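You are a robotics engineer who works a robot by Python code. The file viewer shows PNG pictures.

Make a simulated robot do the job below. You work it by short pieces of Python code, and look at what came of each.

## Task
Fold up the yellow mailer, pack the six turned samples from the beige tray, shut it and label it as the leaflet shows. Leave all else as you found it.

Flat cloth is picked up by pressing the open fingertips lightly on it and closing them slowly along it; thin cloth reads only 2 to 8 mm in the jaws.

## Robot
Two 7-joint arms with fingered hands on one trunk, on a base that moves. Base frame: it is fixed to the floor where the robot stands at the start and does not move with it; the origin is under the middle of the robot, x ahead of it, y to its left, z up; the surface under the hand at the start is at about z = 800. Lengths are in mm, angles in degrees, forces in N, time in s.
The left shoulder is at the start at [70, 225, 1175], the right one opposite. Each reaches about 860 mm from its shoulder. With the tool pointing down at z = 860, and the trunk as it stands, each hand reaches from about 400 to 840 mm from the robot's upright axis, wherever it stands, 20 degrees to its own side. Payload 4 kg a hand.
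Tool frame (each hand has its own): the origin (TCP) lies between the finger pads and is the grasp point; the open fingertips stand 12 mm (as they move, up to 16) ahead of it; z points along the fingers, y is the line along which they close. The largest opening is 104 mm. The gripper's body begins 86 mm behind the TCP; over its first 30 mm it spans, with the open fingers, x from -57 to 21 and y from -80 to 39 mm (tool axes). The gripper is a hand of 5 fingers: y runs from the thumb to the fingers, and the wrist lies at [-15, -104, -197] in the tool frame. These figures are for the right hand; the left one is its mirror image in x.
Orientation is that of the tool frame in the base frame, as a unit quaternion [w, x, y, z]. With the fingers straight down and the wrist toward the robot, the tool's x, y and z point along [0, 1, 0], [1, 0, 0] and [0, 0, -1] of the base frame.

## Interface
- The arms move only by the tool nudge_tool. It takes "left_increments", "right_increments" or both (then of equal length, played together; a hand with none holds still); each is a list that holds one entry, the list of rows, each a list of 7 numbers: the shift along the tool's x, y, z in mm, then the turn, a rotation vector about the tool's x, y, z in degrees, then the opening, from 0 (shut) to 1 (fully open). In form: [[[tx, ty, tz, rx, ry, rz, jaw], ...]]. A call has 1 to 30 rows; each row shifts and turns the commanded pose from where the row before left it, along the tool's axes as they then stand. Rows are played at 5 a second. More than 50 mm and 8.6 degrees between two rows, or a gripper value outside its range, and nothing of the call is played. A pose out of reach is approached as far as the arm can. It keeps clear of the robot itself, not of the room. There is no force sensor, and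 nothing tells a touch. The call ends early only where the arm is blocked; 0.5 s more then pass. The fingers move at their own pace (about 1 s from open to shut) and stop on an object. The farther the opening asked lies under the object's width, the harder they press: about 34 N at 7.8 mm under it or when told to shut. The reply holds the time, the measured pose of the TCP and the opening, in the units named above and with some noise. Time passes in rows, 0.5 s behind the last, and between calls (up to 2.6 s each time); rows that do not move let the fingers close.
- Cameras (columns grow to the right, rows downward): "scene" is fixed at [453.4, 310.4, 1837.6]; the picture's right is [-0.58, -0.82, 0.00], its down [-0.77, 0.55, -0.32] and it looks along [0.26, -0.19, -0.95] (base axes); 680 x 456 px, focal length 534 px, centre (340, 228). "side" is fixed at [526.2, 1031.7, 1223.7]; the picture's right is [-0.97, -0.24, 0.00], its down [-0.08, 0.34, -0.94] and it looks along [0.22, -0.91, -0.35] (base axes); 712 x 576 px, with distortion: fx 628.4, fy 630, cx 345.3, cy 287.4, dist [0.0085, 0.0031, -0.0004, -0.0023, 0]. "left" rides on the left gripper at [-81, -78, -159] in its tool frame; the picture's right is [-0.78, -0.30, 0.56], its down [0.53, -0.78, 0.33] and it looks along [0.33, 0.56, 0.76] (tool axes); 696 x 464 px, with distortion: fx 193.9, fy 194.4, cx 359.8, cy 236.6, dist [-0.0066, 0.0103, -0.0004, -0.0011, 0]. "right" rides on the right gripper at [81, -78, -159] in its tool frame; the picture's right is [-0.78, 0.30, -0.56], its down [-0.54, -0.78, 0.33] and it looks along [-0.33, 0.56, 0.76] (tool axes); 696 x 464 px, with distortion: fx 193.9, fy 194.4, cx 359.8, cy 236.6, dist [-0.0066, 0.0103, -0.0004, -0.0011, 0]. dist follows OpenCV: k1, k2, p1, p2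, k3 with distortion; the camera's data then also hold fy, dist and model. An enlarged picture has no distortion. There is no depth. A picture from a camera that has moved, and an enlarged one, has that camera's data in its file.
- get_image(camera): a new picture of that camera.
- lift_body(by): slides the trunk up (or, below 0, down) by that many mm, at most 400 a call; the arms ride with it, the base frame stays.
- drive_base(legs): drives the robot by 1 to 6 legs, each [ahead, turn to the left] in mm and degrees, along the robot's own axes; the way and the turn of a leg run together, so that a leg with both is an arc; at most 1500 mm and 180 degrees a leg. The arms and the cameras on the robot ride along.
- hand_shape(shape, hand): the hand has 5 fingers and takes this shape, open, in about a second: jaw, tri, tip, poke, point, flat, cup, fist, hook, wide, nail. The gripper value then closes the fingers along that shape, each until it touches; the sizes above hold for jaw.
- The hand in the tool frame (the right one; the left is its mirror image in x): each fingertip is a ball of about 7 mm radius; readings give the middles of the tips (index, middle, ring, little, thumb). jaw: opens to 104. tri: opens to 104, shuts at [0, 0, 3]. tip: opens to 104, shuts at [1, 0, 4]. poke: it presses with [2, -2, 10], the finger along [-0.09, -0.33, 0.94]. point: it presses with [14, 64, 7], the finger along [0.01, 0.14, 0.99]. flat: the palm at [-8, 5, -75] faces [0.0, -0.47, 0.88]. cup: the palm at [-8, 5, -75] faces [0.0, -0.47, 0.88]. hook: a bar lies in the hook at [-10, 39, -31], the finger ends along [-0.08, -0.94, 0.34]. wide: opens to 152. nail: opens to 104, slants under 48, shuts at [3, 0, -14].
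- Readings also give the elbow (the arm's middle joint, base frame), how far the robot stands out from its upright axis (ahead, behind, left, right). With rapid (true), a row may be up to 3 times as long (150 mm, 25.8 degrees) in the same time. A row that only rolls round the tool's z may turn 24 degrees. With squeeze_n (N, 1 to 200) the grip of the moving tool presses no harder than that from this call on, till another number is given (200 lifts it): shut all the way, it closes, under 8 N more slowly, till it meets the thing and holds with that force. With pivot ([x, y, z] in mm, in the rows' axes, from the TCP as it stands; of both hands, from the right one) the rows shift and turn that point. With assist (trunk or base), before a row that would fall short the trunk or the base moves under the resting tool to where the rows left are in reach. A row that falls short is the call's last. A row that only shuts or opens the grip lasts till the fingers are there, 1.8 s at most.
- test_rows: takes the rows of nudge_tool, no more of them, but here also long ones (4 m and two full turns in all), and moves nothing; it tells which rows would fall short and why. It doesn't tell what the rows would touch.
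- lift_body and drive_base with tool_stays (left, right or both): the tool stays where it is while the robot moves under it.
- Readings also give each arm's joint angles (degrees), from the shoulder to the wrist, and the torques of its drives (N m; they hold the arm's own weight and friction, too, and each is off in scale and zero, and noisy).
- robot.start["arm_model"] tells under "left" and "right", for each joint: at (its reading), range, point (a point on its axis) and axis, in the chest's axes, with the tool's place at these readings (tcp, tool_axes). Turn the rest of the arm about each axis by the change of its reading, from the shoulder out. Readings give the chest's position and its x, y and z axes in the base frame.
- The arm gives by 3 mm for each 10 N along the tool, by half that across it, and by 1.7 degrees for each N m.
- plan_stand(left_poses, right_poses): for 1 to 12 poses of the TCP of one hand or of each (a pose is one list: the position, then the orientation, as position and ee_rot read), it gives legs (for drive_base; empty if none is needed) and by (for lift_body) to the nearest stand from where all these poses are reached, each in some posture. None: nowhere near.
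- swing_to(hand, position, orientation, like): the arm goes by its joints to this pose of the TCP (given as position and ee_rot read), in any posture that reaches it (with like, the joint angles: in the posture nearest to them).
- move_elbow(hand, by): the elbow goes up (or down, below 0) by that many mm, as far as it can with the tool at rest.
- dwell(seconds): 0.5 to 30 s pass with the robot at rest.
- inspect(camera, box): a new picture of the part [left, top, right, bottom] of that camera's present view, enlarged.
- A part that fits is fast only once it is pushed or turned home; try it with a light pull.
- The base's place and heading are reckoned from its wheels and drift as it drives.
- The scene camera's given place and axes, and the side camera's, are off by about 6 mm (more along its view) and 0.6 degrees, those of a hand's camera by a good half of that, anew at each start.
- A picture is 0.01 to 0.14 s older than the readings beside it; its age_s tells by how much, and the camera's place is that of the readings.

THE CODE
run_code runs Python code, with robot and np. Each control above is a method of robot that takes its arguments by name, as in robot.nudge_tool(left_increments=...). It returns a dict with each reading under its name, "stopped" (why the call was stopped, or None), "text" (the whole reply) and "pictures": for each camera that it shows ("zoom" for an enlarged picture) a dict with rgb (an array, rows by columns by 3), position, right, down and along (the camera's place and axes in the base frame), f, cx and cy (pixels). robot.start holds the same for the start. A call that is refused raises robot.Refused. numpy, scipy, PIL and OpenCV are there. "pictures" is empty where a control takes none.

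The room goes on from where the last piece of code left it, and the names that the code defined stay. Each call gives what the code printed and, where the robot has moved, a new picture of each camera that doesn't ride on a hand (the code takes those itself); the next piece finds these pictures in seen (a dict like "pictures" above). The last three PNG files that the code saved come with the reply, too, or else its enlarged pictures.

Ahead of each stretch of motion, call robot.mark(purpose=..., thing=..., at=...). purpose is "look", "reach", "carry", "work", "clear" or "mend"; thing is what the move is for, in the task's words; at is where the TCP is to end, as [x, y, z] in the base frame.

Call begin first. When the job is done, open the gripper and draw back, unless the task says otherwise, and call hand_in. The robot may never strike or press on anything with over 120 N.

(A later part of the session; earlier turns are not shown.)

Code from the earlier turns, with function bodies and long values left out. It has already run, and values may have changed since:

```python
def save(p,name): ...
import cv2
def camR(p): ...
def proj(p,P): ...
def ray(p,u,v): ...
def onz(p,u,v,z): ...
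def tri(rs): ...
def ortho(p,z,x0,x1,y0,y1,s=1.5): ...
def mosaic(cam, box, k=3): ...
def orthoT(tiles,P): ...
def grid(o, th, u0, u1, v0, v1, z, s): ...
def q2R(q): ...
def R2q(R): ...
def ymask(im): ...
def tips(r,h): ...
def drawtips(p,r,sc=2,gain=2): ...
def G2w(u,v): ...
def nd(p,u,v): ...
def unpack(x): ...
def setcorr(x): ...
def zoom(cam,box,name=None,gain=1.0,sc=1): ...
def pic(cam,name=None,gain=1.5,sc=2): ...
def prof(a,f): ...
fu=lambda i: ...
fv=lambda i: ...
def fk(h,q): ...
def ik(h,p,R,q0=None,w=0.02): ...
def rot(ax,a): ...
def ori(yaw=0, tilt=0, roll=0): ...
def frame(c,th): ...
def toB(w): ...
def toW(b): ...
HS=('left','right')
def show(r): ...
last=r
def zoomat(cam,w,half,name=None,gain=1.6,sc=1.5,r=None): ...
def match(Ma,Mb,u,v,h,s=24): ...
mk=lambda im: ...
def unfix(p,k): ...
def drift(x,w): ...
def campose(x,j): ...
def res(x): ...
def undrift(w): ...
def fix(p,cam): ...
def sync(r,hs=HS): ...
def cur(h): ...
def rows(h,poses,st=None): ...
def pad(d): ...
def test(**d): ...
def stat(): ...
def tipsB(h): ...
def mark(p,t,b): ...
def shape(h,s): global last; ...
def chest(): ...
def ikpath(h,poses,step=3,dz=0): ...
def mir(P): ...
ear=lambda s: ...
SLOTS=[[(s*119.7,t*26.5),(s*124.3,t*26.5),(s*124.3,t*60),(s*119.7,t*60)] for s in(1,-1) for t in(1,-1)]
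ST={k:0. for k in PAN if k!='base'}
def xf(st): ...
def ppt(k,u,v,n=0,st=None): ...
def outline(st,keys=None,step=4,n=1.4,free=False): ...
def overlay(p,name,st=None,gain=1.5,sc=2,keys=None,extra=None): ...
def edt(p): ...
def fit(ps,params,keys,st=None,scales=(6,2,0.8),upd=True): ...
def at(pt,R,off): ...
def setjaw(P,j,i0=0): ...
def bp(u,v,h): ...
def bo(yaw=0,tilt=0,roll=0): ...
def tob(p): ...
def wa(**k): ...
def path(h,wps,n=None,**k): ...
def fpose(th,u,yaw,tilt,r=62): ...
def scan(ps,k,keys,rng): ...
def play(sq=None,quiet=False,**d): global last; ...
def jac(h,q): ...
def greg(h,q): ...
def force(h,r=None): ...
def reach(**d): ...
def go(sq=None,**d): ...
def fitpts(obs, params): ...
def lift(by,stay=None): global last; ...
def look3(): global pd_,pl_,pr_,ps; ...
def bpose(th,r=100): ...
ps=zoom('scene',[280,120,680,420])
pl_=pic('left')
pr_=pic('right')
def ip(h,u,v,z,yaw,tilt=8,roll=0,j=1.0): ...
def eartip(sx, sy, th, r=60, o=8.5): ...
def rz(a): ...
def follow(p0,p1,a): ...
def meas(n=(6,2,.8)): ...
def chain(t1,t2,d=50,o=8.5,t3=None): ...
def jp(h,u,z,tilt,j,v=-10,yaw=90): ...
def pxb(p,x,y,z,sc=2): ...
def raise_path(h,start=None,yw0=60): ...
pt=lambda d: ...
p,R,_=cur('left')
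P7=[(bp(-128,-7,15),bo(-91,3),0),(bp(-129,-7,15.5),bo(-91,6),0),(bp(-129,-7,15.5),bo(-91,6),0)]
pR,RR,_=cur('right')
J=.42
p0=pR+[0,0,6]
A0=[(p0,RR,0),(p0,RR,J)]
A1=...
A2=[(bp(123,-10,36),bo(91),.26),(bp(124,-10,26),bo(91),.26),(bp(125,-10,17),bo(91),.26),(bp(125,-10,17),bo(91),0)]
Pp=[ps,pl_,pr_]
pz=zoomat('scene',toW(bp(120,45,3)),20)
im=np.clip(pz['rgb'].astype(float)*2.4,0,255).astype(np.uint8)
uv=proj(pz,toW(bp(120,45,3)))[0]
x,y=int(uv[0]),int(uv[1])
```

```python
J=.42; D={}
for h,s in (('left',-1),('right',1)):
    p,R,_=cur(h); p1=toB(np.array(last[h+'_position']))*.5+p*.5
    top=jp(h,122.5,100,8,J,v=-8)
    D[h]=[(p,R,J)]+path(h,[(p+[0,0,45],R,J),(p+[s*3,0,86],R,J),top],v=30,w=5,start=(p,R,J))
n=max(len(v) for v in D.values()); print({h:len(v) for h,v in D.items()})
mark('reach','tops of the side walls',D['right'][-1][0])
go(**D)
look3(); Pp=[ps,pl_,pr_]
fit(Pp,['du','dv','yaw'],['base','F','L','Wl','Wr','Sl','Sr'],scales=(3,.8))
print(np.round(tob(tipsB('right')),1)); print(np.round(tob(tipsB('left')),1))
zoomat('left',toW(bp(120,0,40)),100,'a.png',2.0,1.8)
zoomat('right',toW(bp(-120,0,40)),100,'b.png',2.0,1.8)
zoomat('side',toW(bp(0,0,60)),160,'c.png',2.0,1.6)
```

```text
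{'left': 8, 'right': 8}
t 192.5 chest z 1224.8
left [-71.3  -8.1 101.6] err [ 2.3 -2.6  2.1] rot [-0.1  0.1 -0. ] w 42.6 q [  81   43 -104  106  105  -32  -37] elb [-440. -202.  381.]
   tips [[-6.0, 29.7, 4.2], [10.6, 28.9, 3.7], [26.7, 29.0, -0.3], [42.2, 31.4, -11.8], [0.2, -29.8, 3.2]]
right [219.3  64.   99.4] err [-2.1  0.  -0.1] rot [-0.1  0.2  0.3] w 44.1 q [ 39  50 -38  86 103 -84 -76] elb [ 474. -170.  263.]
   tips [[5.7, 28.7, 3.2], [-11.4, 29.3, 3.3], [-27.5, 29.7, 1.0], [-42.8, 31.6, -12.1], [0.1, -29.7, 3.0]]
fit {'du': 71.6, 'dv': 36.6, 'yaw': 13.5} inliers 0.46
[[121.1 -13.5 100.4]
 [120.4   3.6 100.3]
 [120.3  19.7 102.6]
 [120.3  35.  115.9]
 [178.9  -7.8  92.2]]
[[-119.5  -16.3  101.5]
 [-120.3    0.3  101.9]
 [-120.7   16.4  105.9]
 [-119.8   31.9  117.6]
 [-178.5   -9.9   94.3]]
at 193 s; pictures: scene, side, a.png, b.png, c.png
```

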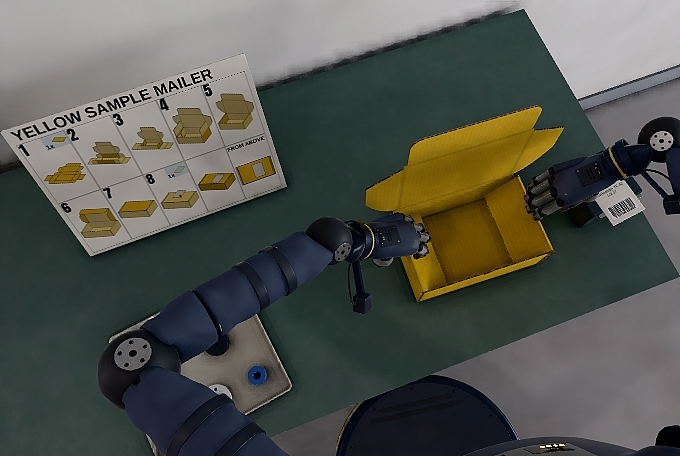

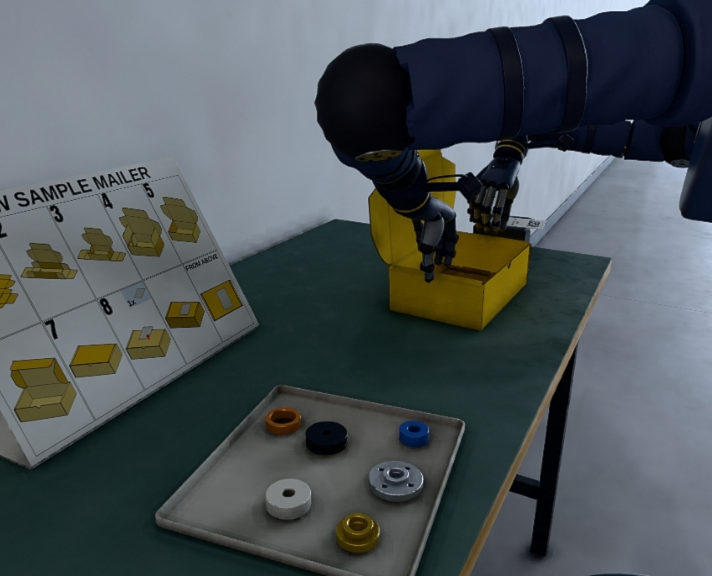

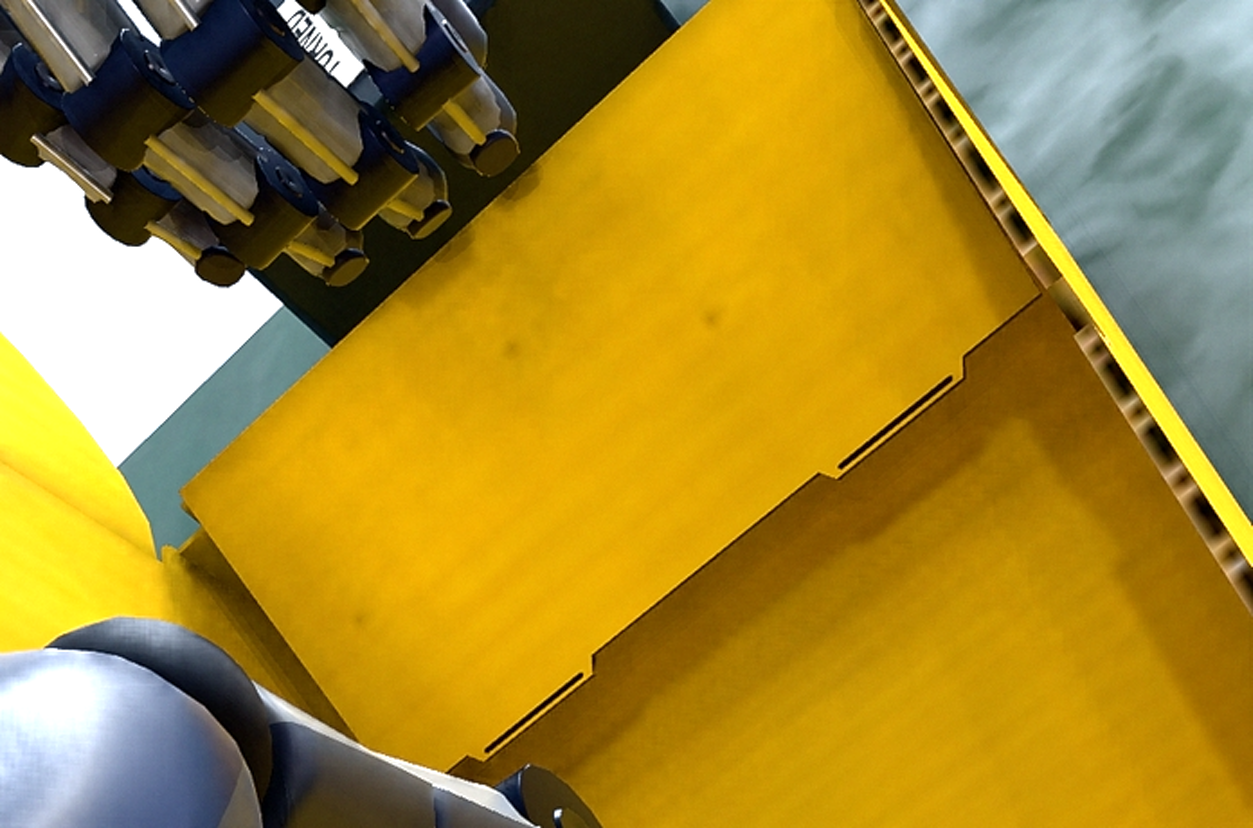

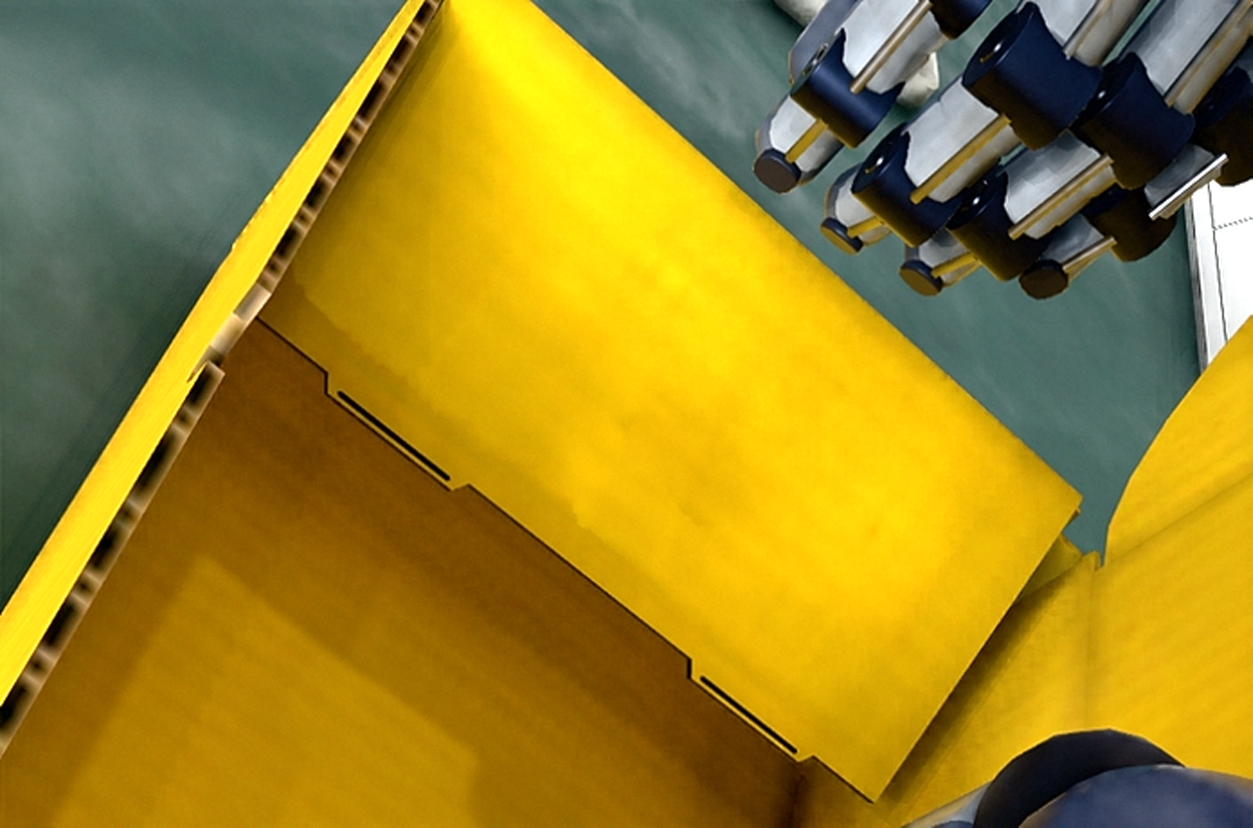

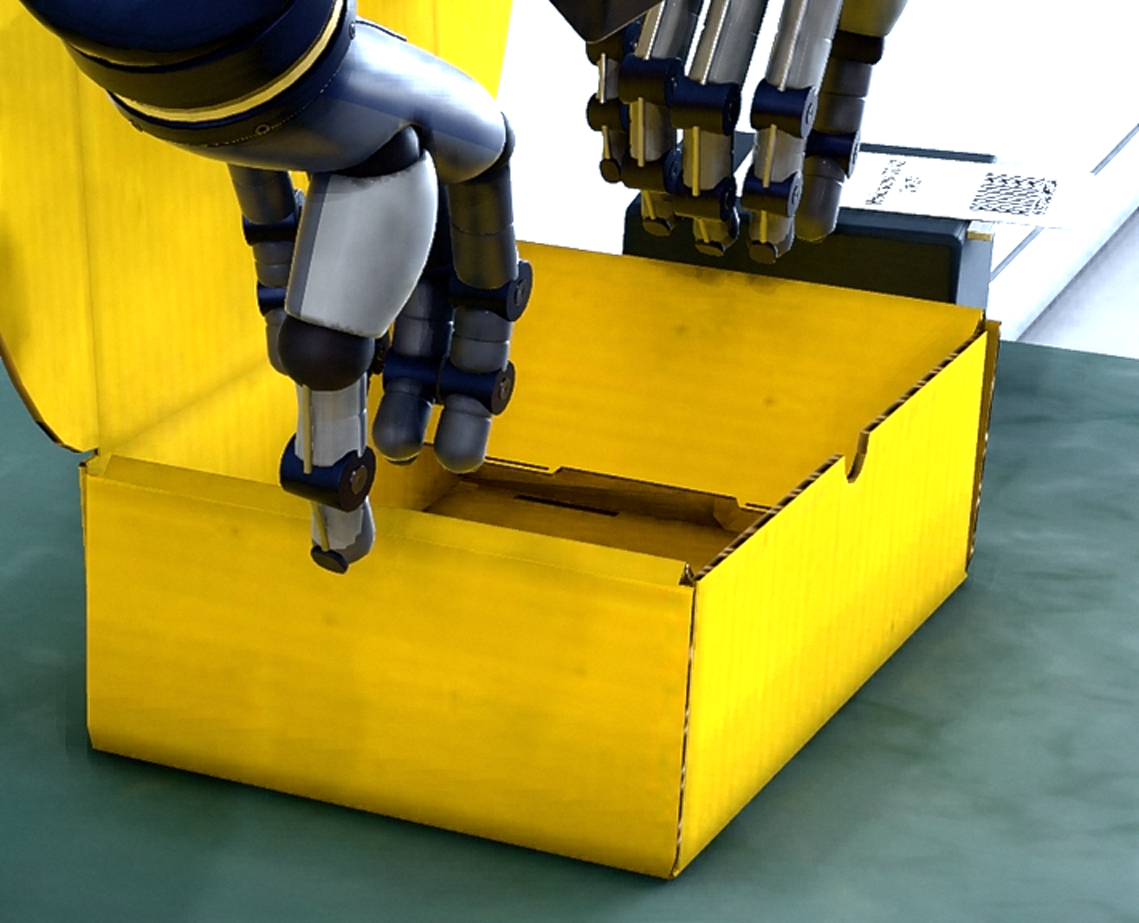

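```python
J=.42; D={}; E={}
for h,s,du,dv,dz in (('left',-1,1.5,2.5,-2),('right',1,1,0,0)):
    w=lambda u,z,t,j:(bp(s*(u+du),-9+dv,z+dz),bo(s*91,t),j)
    A=path(h,[w(128,98,5,J),w(122,80,3,J),w(122,48,2,J)],v=26)
    D[h]=A+[w(123,40,2,.26),w(124,32,2,.26),w(124.5,27,2,.26),w(124.5,27,2,0)]
    E[h]=[w(126,27,3,0),w(127.5,27,5,0),w(127.5,27,5,0)]
print({h:len(v) for h,v in D.items()})
mark('mend','inner panels of both side walls',D['right'][-1][0])
go(sq=200,**D); go(sq=200,**E)
print(force('left'),force('right'))
look3(); Pp=[ps,pl_,pr_]
fit(Pp,['du','dv','yaw'],['base','F','L','Wl','Wr','Sl','Sr'],scales=(3,.8))
print(np.round(tob(tipsB('right')),1)); print(np.round(tob(tipsB('left')),1))
zoomat('left',toW(bp(120,10,20)),60,'a.png',2.0,1.8)
zoomat('right',toW(bp(-120,10,20)),60,'b.png',2.0,1.8)
zoomat('side',toW(bp(0,0,60)),160,'c.png',2.0,1.6)
```

```text
{'left': 8, 'right': 8}
t 194.9 chest z 1224.7
left [-50.4  -3.7  25.1] err [-1.  -4.6  0.1] rot [-0.1  0.2  0.3] w 15.0 q [  77   33 -110   97   96  -29  -32] elb [-398. -169.  356.]
   tips [[-4.5, 12.9, 2.8], [11.2, 12.7, 1.7], [28.4, 13.8, -0.4], [42.4, 15.9, -12.0], [-1.5, -4.8, 0.1]]
right [198.5  59.1  28.4] err [2.7 2.1 1.4] rot [ 0.1 -0.4  0.2] w 17.2 q [ 36  45 -43  84  93 -78 -77] elb [ 451. -172.  238.]
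   tips [[4.4, 13.4, 2.1], [-9.5, 12.9, 1.9], [-26.7, 14.7, -0.2], [-41.6, 15.6, -11.9], [1.3, -4.8, -0.4]]
t 196.0 chest z 1224.6
left [-51.6  -2.5  25. ] err [ 0.7 -2.7  0. ] rot [-0.2  0.3  0.1] w 13.6 q [  75   35 -108   96  100  -28  -38] elb [-401. -178.  344.]
   tips [[-4.5, 12.9, 2.8], [11.2, 12.7, 1.7], [28.4, 13.8, -0.4], [41.7, 14.9, -11.9], [-1.5, -4.8, 0.1]]
right [198.7  59.5  28.5] err [0.  1.7 1.5] rot [ 0.3 -0.2  0.4] w 14.7 q [ 36  45 -42  82  96 -78 -80] elb [ 454. -173.  236.]
   tips [[6.2, 13.2, 3.5], [-10.7, 12.9, 1.6], [-26.7, 14.7, -0.2], [-42.0, 14.9, -12.1], [1.3, -4.8, -0.4]]
[3.9 0.5 3.3] [-2.6  0.5 -1.4]
fit {'du': 71.2, 'dv': 37.0, 'yaw': 13.1} inliers 0.45
[[116.1 -13.5  26.1]
 [116.    3.4  28. ]
 [113.9  19.3  30. ]
 [114.2  34.6  42. ]
 [134.2  -8.1  28.5]]
[[-115.5  -15.2   23.3]
 [-115.6    0.5   24.3]
 [-114.5   17.7   26.5]
 [-114.3   31.    38. ]
 [-133.3  -12.    24.5]]
at 196 s; pictures: scene, side, a.png, b.png, c.png
```

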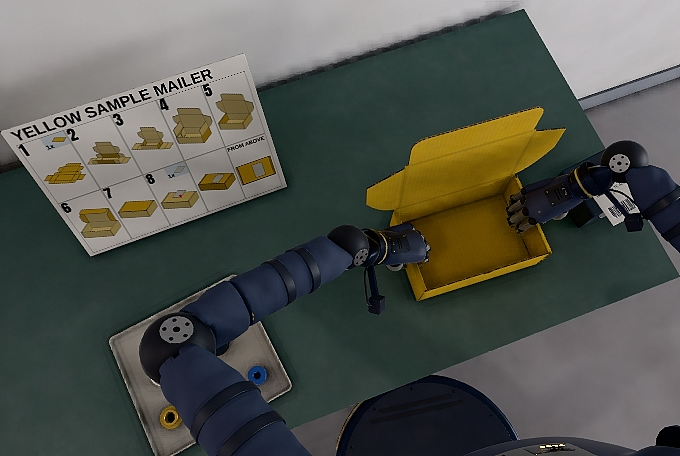

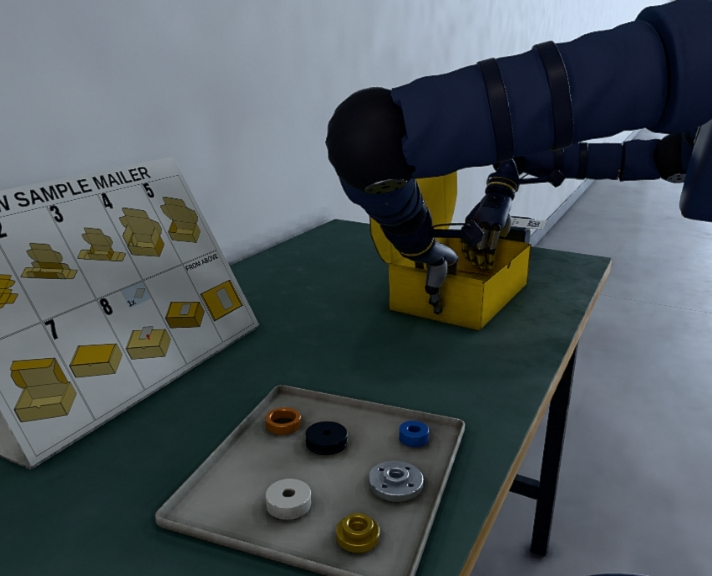

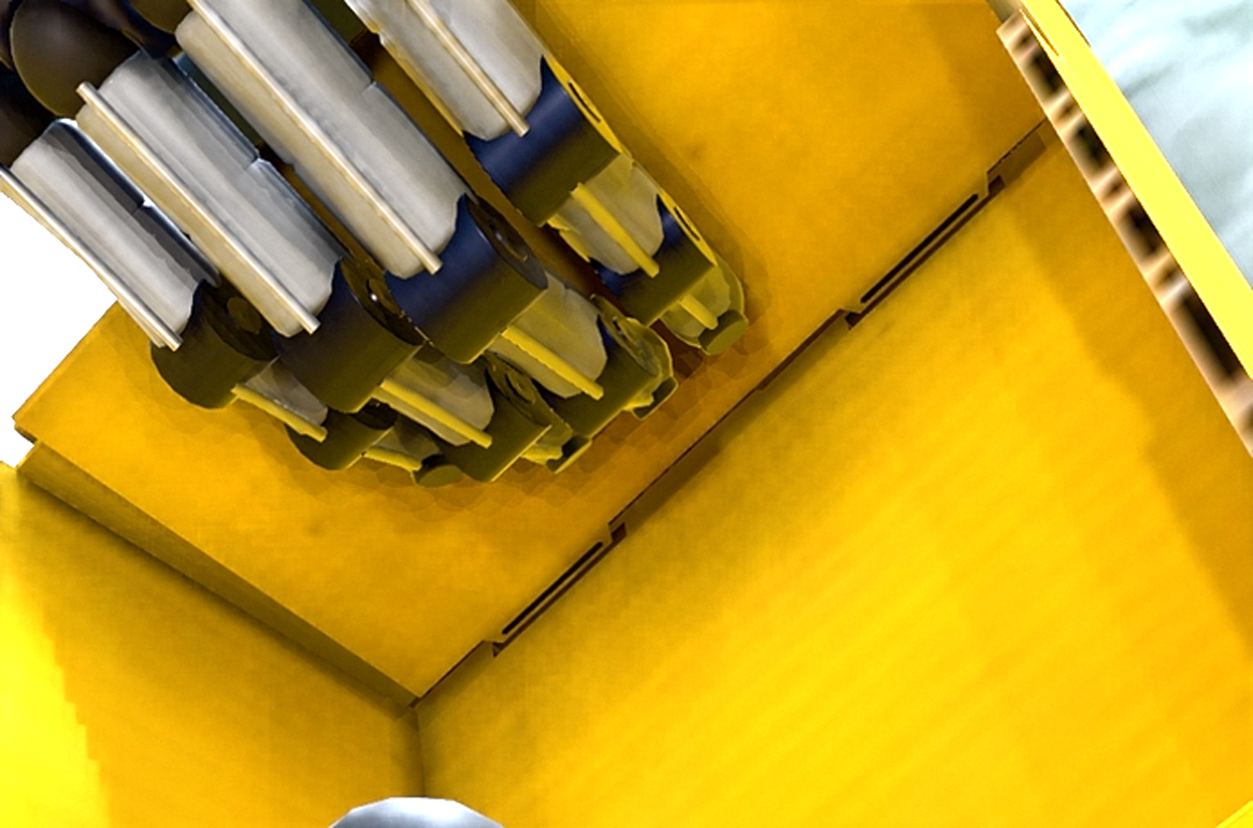

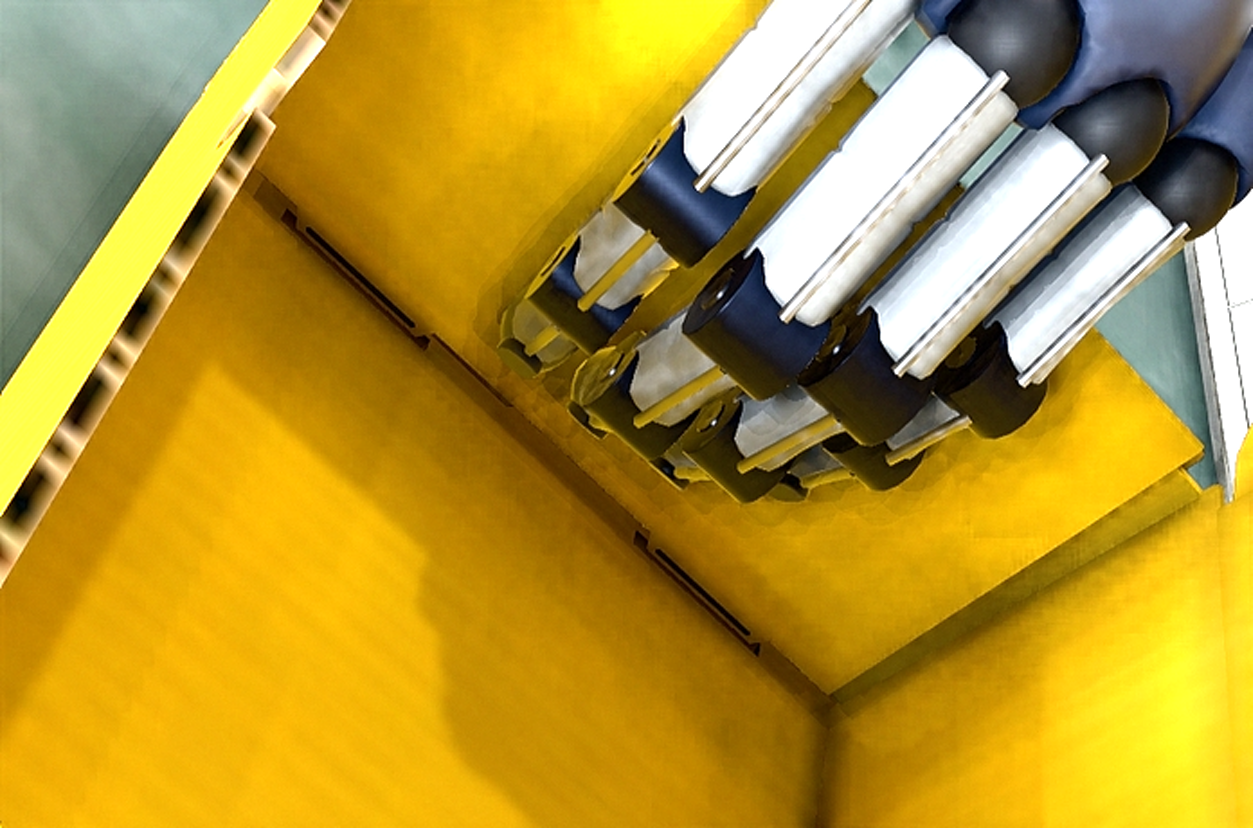

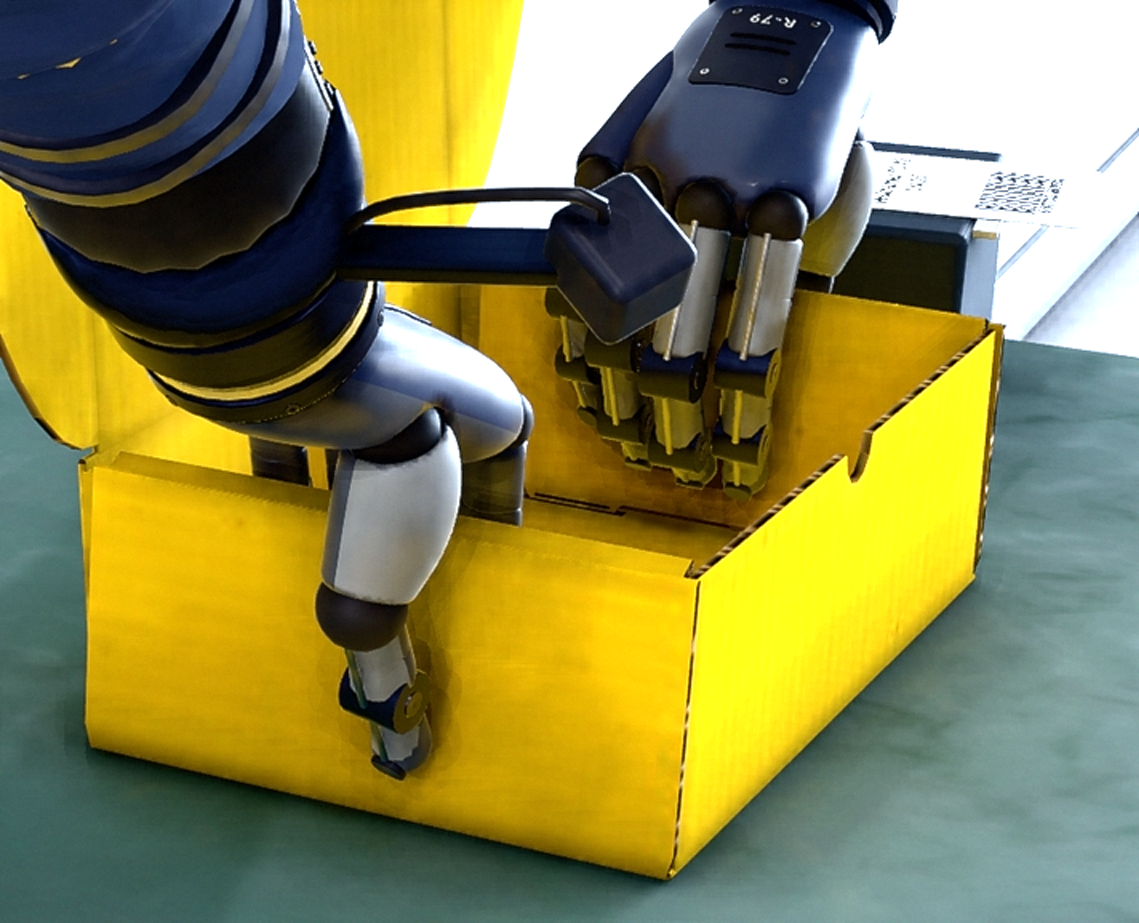

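```python
E={}
for h,s,du,dv,dz in (('left',-1,1.5,2.5,-2),('right',1,1,0,-1)):
    w=lambda u,z,t,j:(bp(s*(u+du),-9+dv,z+dz),bo(s*91,t),j)
    E[h]=[w(127.5,23,3,0),w(127.5,19.5,0,0),w(127.5,17,-2,0)]
mark('work','tabs of both side walls',E['right'][-1][0])
go(sq=200,**E)
print(force('left'),force('right'))
print(np.round(tob(tipsB('right')),1)); print(np.round(tob(tipsB('left')),1))
zoomat('left',toW(bp(120,10,20)),60,'a.png',2.0,1.8)
zoomat('right',toW(bp(-120,10,20)),60,'b.png',2.0,1.8)
zoomat('side',toW(bp(0,0,60)),160,'c.png',2.0,1.6)
```

```text
t 197.0 chest z 1226.1
left [-53.4  -1.6  24.5] err [-0.4 -3.   9.5] rot [ 0.4 -0.4  0.5] w 14.5 q [  78   31 -111   96   94  -31  -28] elb [-385. -156.  362.]
   tips [[-4.6, 12.6, 3.2], [10.7, 12.5, 1.8], [28.4, 13.8, -0.4], [41.7, 14.9, -11.9], [0.1, -5.1, -0.5]]
right [197.9  60.1  27. ] err [-0.5  2.7 11. ] rot [0.8 0.5 0.2] w 14.9 q [ 37  45 -45  85  89 -78 -74] elb [ 449. -167.  242.]
   tips [[5.0, 11.9, 1.9], [-9.7, 13.3, 2.2], [-27.5, 13.6, -0.9], [-42.0, 14.9, -12.1], [0.5, -5.0, -0.2]]
[  2.9   0.2 -12.6] [ -5.1  -1.1 -20.3]
[[116.9 -11.4  24.7]
 [115.2   3.2  24.5]
 [114.4  21.   27.9]
 [112.5  35.3  39.3]
 [133.7  -6.6  27.3]]
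[[-117.6  -14.    20.9]
 [-117.5    1.3   22.4]
 [-116.    19.    24.7]
 [-114.4   32.2   36.2]
 [-135.1   -9.2   25.1]]
at 197 s; pictures: scene, side, a.png, b.png, c.png
```

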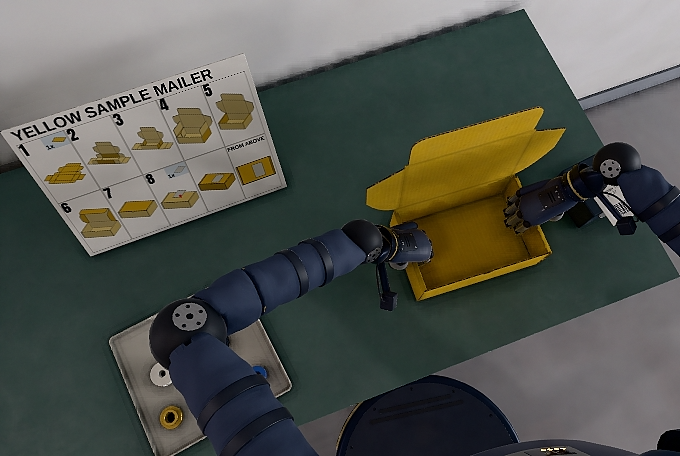

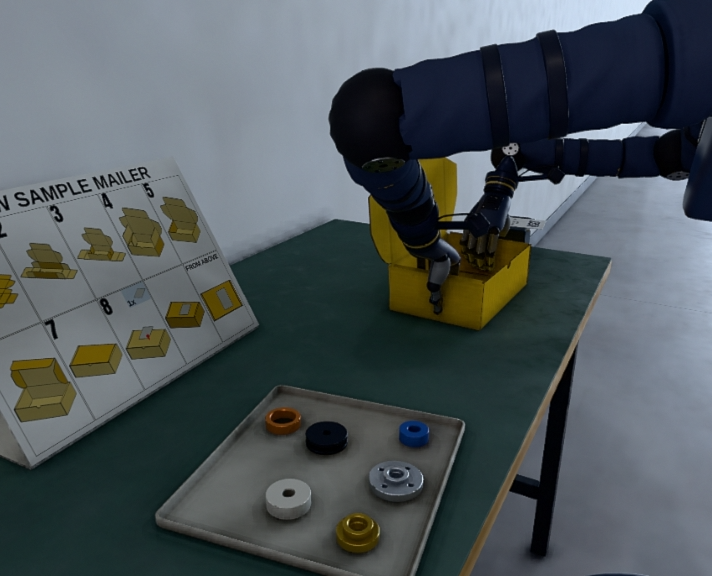

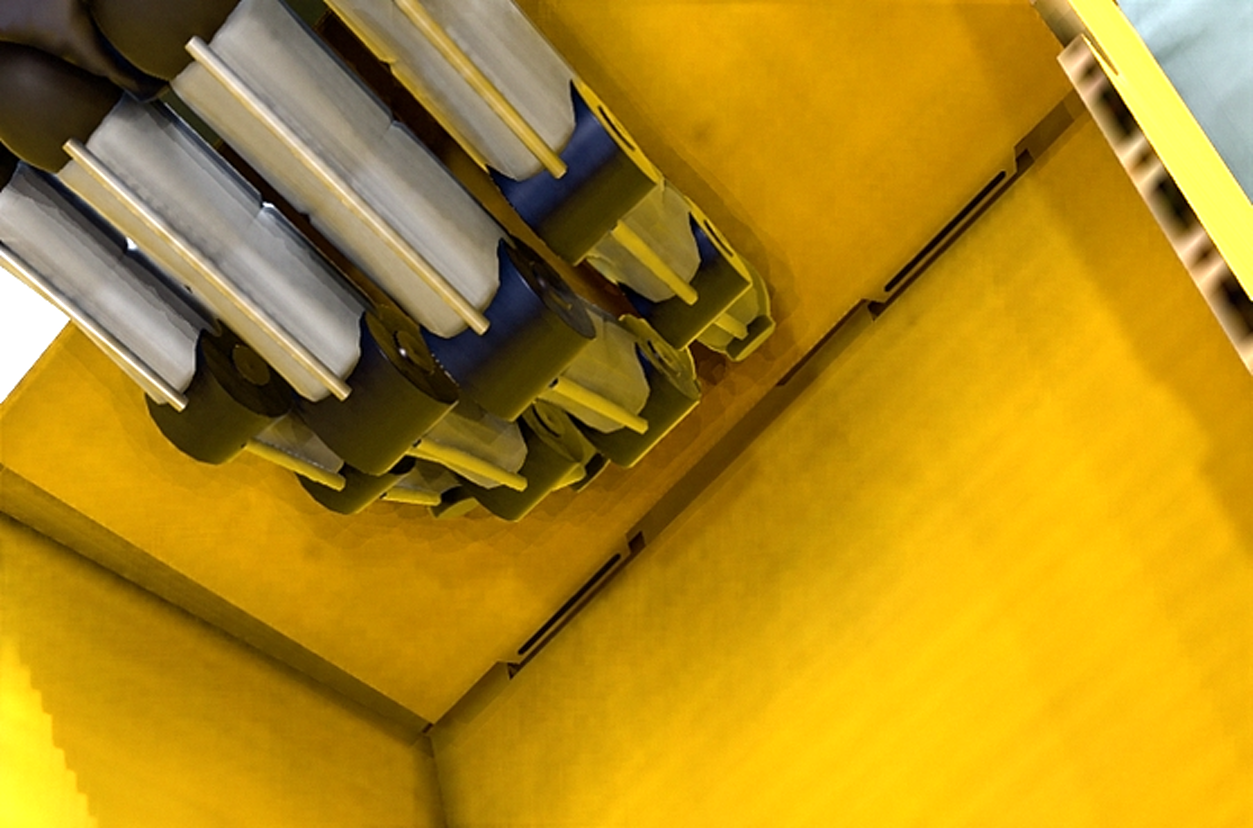

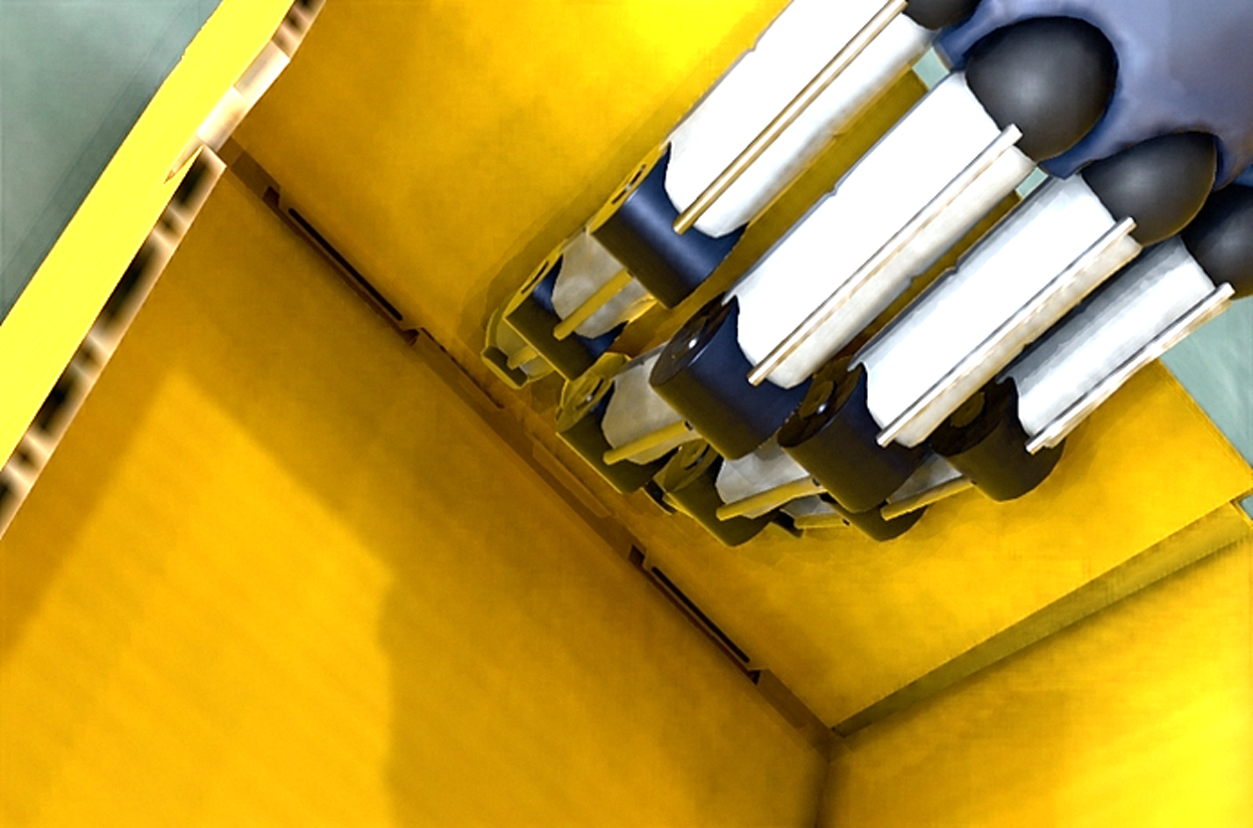

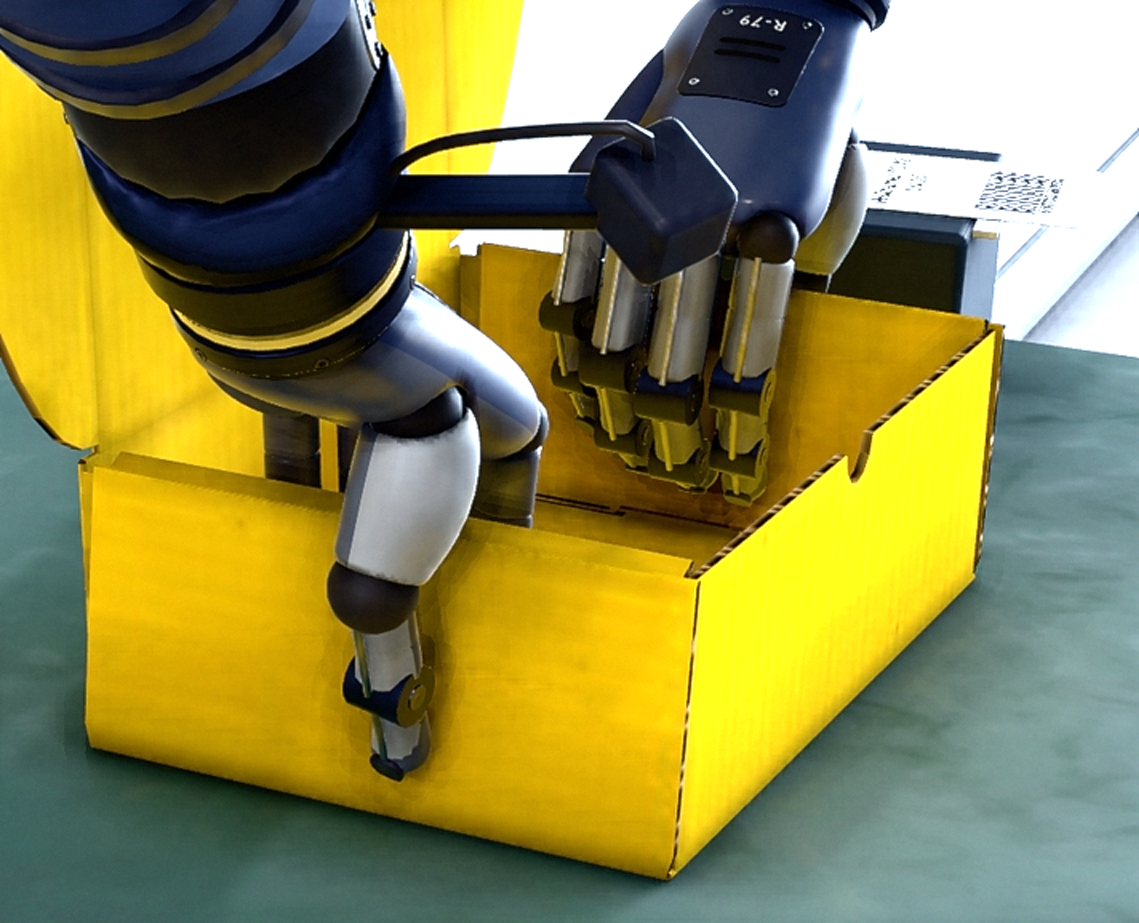

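```python
print(SLOTS)
def crop(cam,B,half=70,gain=2.0,sc=6):
    p=zoomat(cam,toW(B),10); uv=proj(p,toW(B))[0]; x,y=int(uv[0]),int(uv[1])
    im=np.clip(p['rgb'].astype(float)*gain,0,255).astype(np.uint8); im=np.pad(im,((half,half),(half,half),(0,0)))
    return cv2.resize(im[y:y+2*half,x:x+2*half],None,fx=sc,fy=sc,interpolation=cv2.INTER_CUBIC)
def tabs(name):
    T=[crop('side',bp(121,43,3),70,2.6,4),crop('left',bp(121,-43,3),70,2.0,4),crop('right',bp(-121,-43,3),70,2.4,4)]
    U=[crop('side',bp(-125,-80,80),70,1.5,4),crop('left',bp(125,80,80),70,1.6,4),crop('scene',bp(121,-43,3),70,2.2,4)]
    im=np.vstack([np.hstack(T),np.hstack(U)]); save(im,name); return im
T0=tabs('a.png')
```

```text
[[(119.7, 26.5), (124.3, 26.5), (124.3, 60), (119.7, 60)], [(119.7, -26.5), (124.3, -26.5), (124.3, -60), (119.7, -60)], [(-119.7, 26.5), (-124.3, 26.5), (-124.3, 60), (-119.7, 60)], [(-119.7, -26.5), (-124.3, -26.5), (-124.3, -60), (-119.7, -60)]]
at 197 s; pictures: a.png
```

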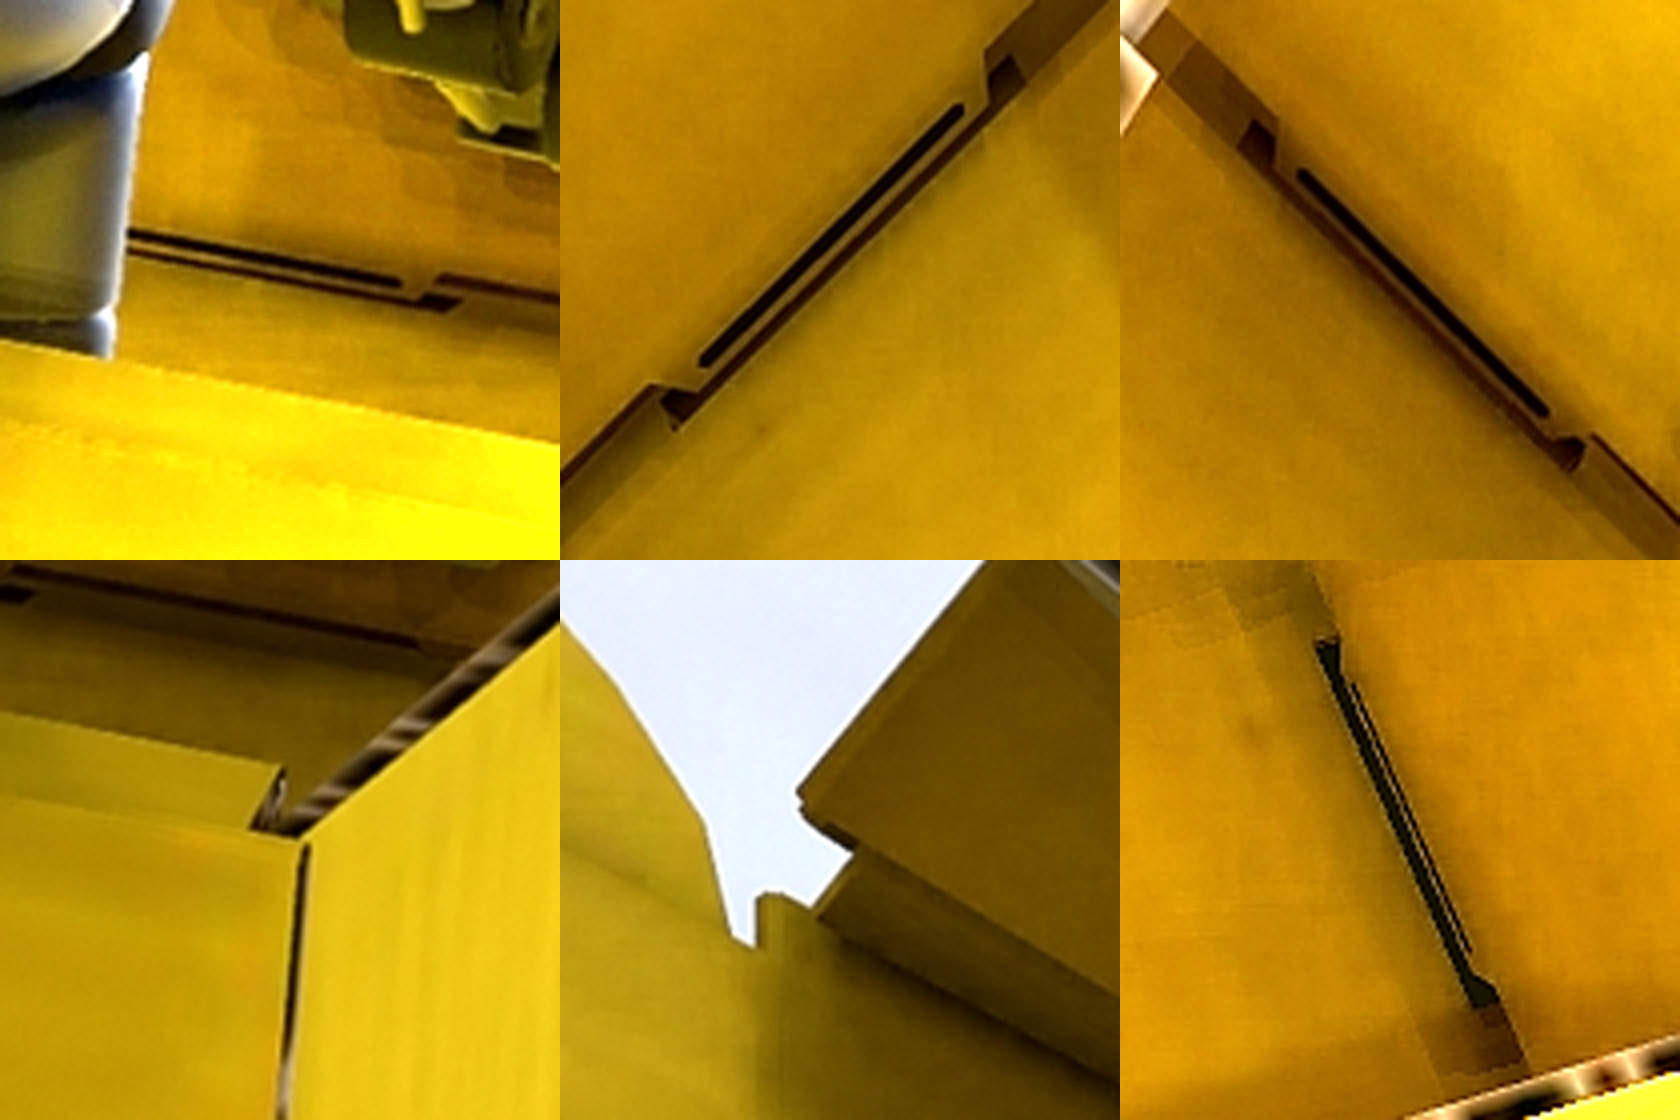

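```python
def both(L,sq=None):
    E={}
    for h,s,du,dv,dz in (('left',-1,1.5,2.5,-1),('right',1,1,0,-1)):
        E[h]=[(bp(s*(u+du),-9+dv,z+dz),bo(s*91,t),j) for u,z,t,j in L]
    go(sq=sq,**E); print(force('left'),force('right'))
    for h in HS: print(h,np.round(tob(tipsB(h))[[0,1,3,4]],1).tolist())
mark('work','tops of both side walls',bp(127,-9,14))
both([(127,25,3,0)],200)
both([(127,24,7,0),(127,20,11,0),(127,16,12,0),(127,14,12,0)],6)
T1=tabs('a.png')
```

```text
t 197.6 chest z 1221.7
left [-51.6  -1.3  25.3] err [ 0.9 -2.8  1.3] rot [-0.1  0.2  0.2] w 13.8 q [  77   34 -110   96   99  -29  -36] elb [-398. -167.  354.]
   tips [[-5.2, 13.6, 2.8], [11.2, 12.5, 1.6], [28.4, 13.8, -0.4], [41.7, 14.9, -11.9], [-0.6, -4.8, -0.3]]
right [198.5  61.2  27.2] err [0.6 4.  3.2] rot [0.4 0.2 0.4] w 14.2 q [ 36  45 -42  84  94 -78 -78] elb [ 453. -173.  238.]
   tips [[5.2, 12.6, 2.0], [-10.7, 12.5, 2.1], [-27.5, 13.6, -0.9], [-42.0, 14.9, -12.1], [0.5, -5.0, -0.2]]
[3.  1.1 2.3] [-3.6 -0.4 -6.4]
left [[-114.6, -14.8, 23.2], [-115.6, 1.6, 24.3], [-113.4, 32.1, 37.8], [-133.1, -10.0, 25.4]]
right [[116.9, -10.8, 25.8], [116.6, 5.1, 25.9], [114.2, 36.2, 40.4], [134.5, -5.7, 27.1]]
t 198.9 chest z 1223.5
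left [-50.7  -1.5  18.9] err [ 1.8 -3.   5.9] rot [ 0.4  0.2 -0.1] w 14.0 q [  67   38 -101   94  109  -27  -54] elb [-416. -195.  313.]
   tips [[-5.7, 13.3, 2.5], [10.6, 14.1, 2.9], [27.9, 14.1, 0.4], [42.2, 15.1, -12.2], [0.2, -9.4, 0.6]]
right [196.5  58.1  19.7] err [-1.4  0.9  6.7] rot [0.7 0.1 0.5] w 15.3 q [ 33  44 -39  77 102 -79 -87] elb [ 446. -180.  226.]
   tips [[4.7, 14.1, 3.4], [-10.9, 14.0, 3.6], [-27.2, 13.3, -0.2], [-43.0, 14.9, -11.9], [0.7, -8.3, 1.3]]
[-0.  -0.2 -4. ] [-0.1  0.4 -8.6]
left [[-114.0, -15.7, 19.2], [-112.9, 0.5, 19.1], [-114.4, 32.1, 34.3], [-136.5, -9.4, 16.4]]
right [[112.5, -12.9, 19.2], [112.1, 2.7, 19.2], [113.6, 34.7, 35.0], [134.7, -8.2, 16.7]]
at 199 s; pictures: scene, side, a.png
```

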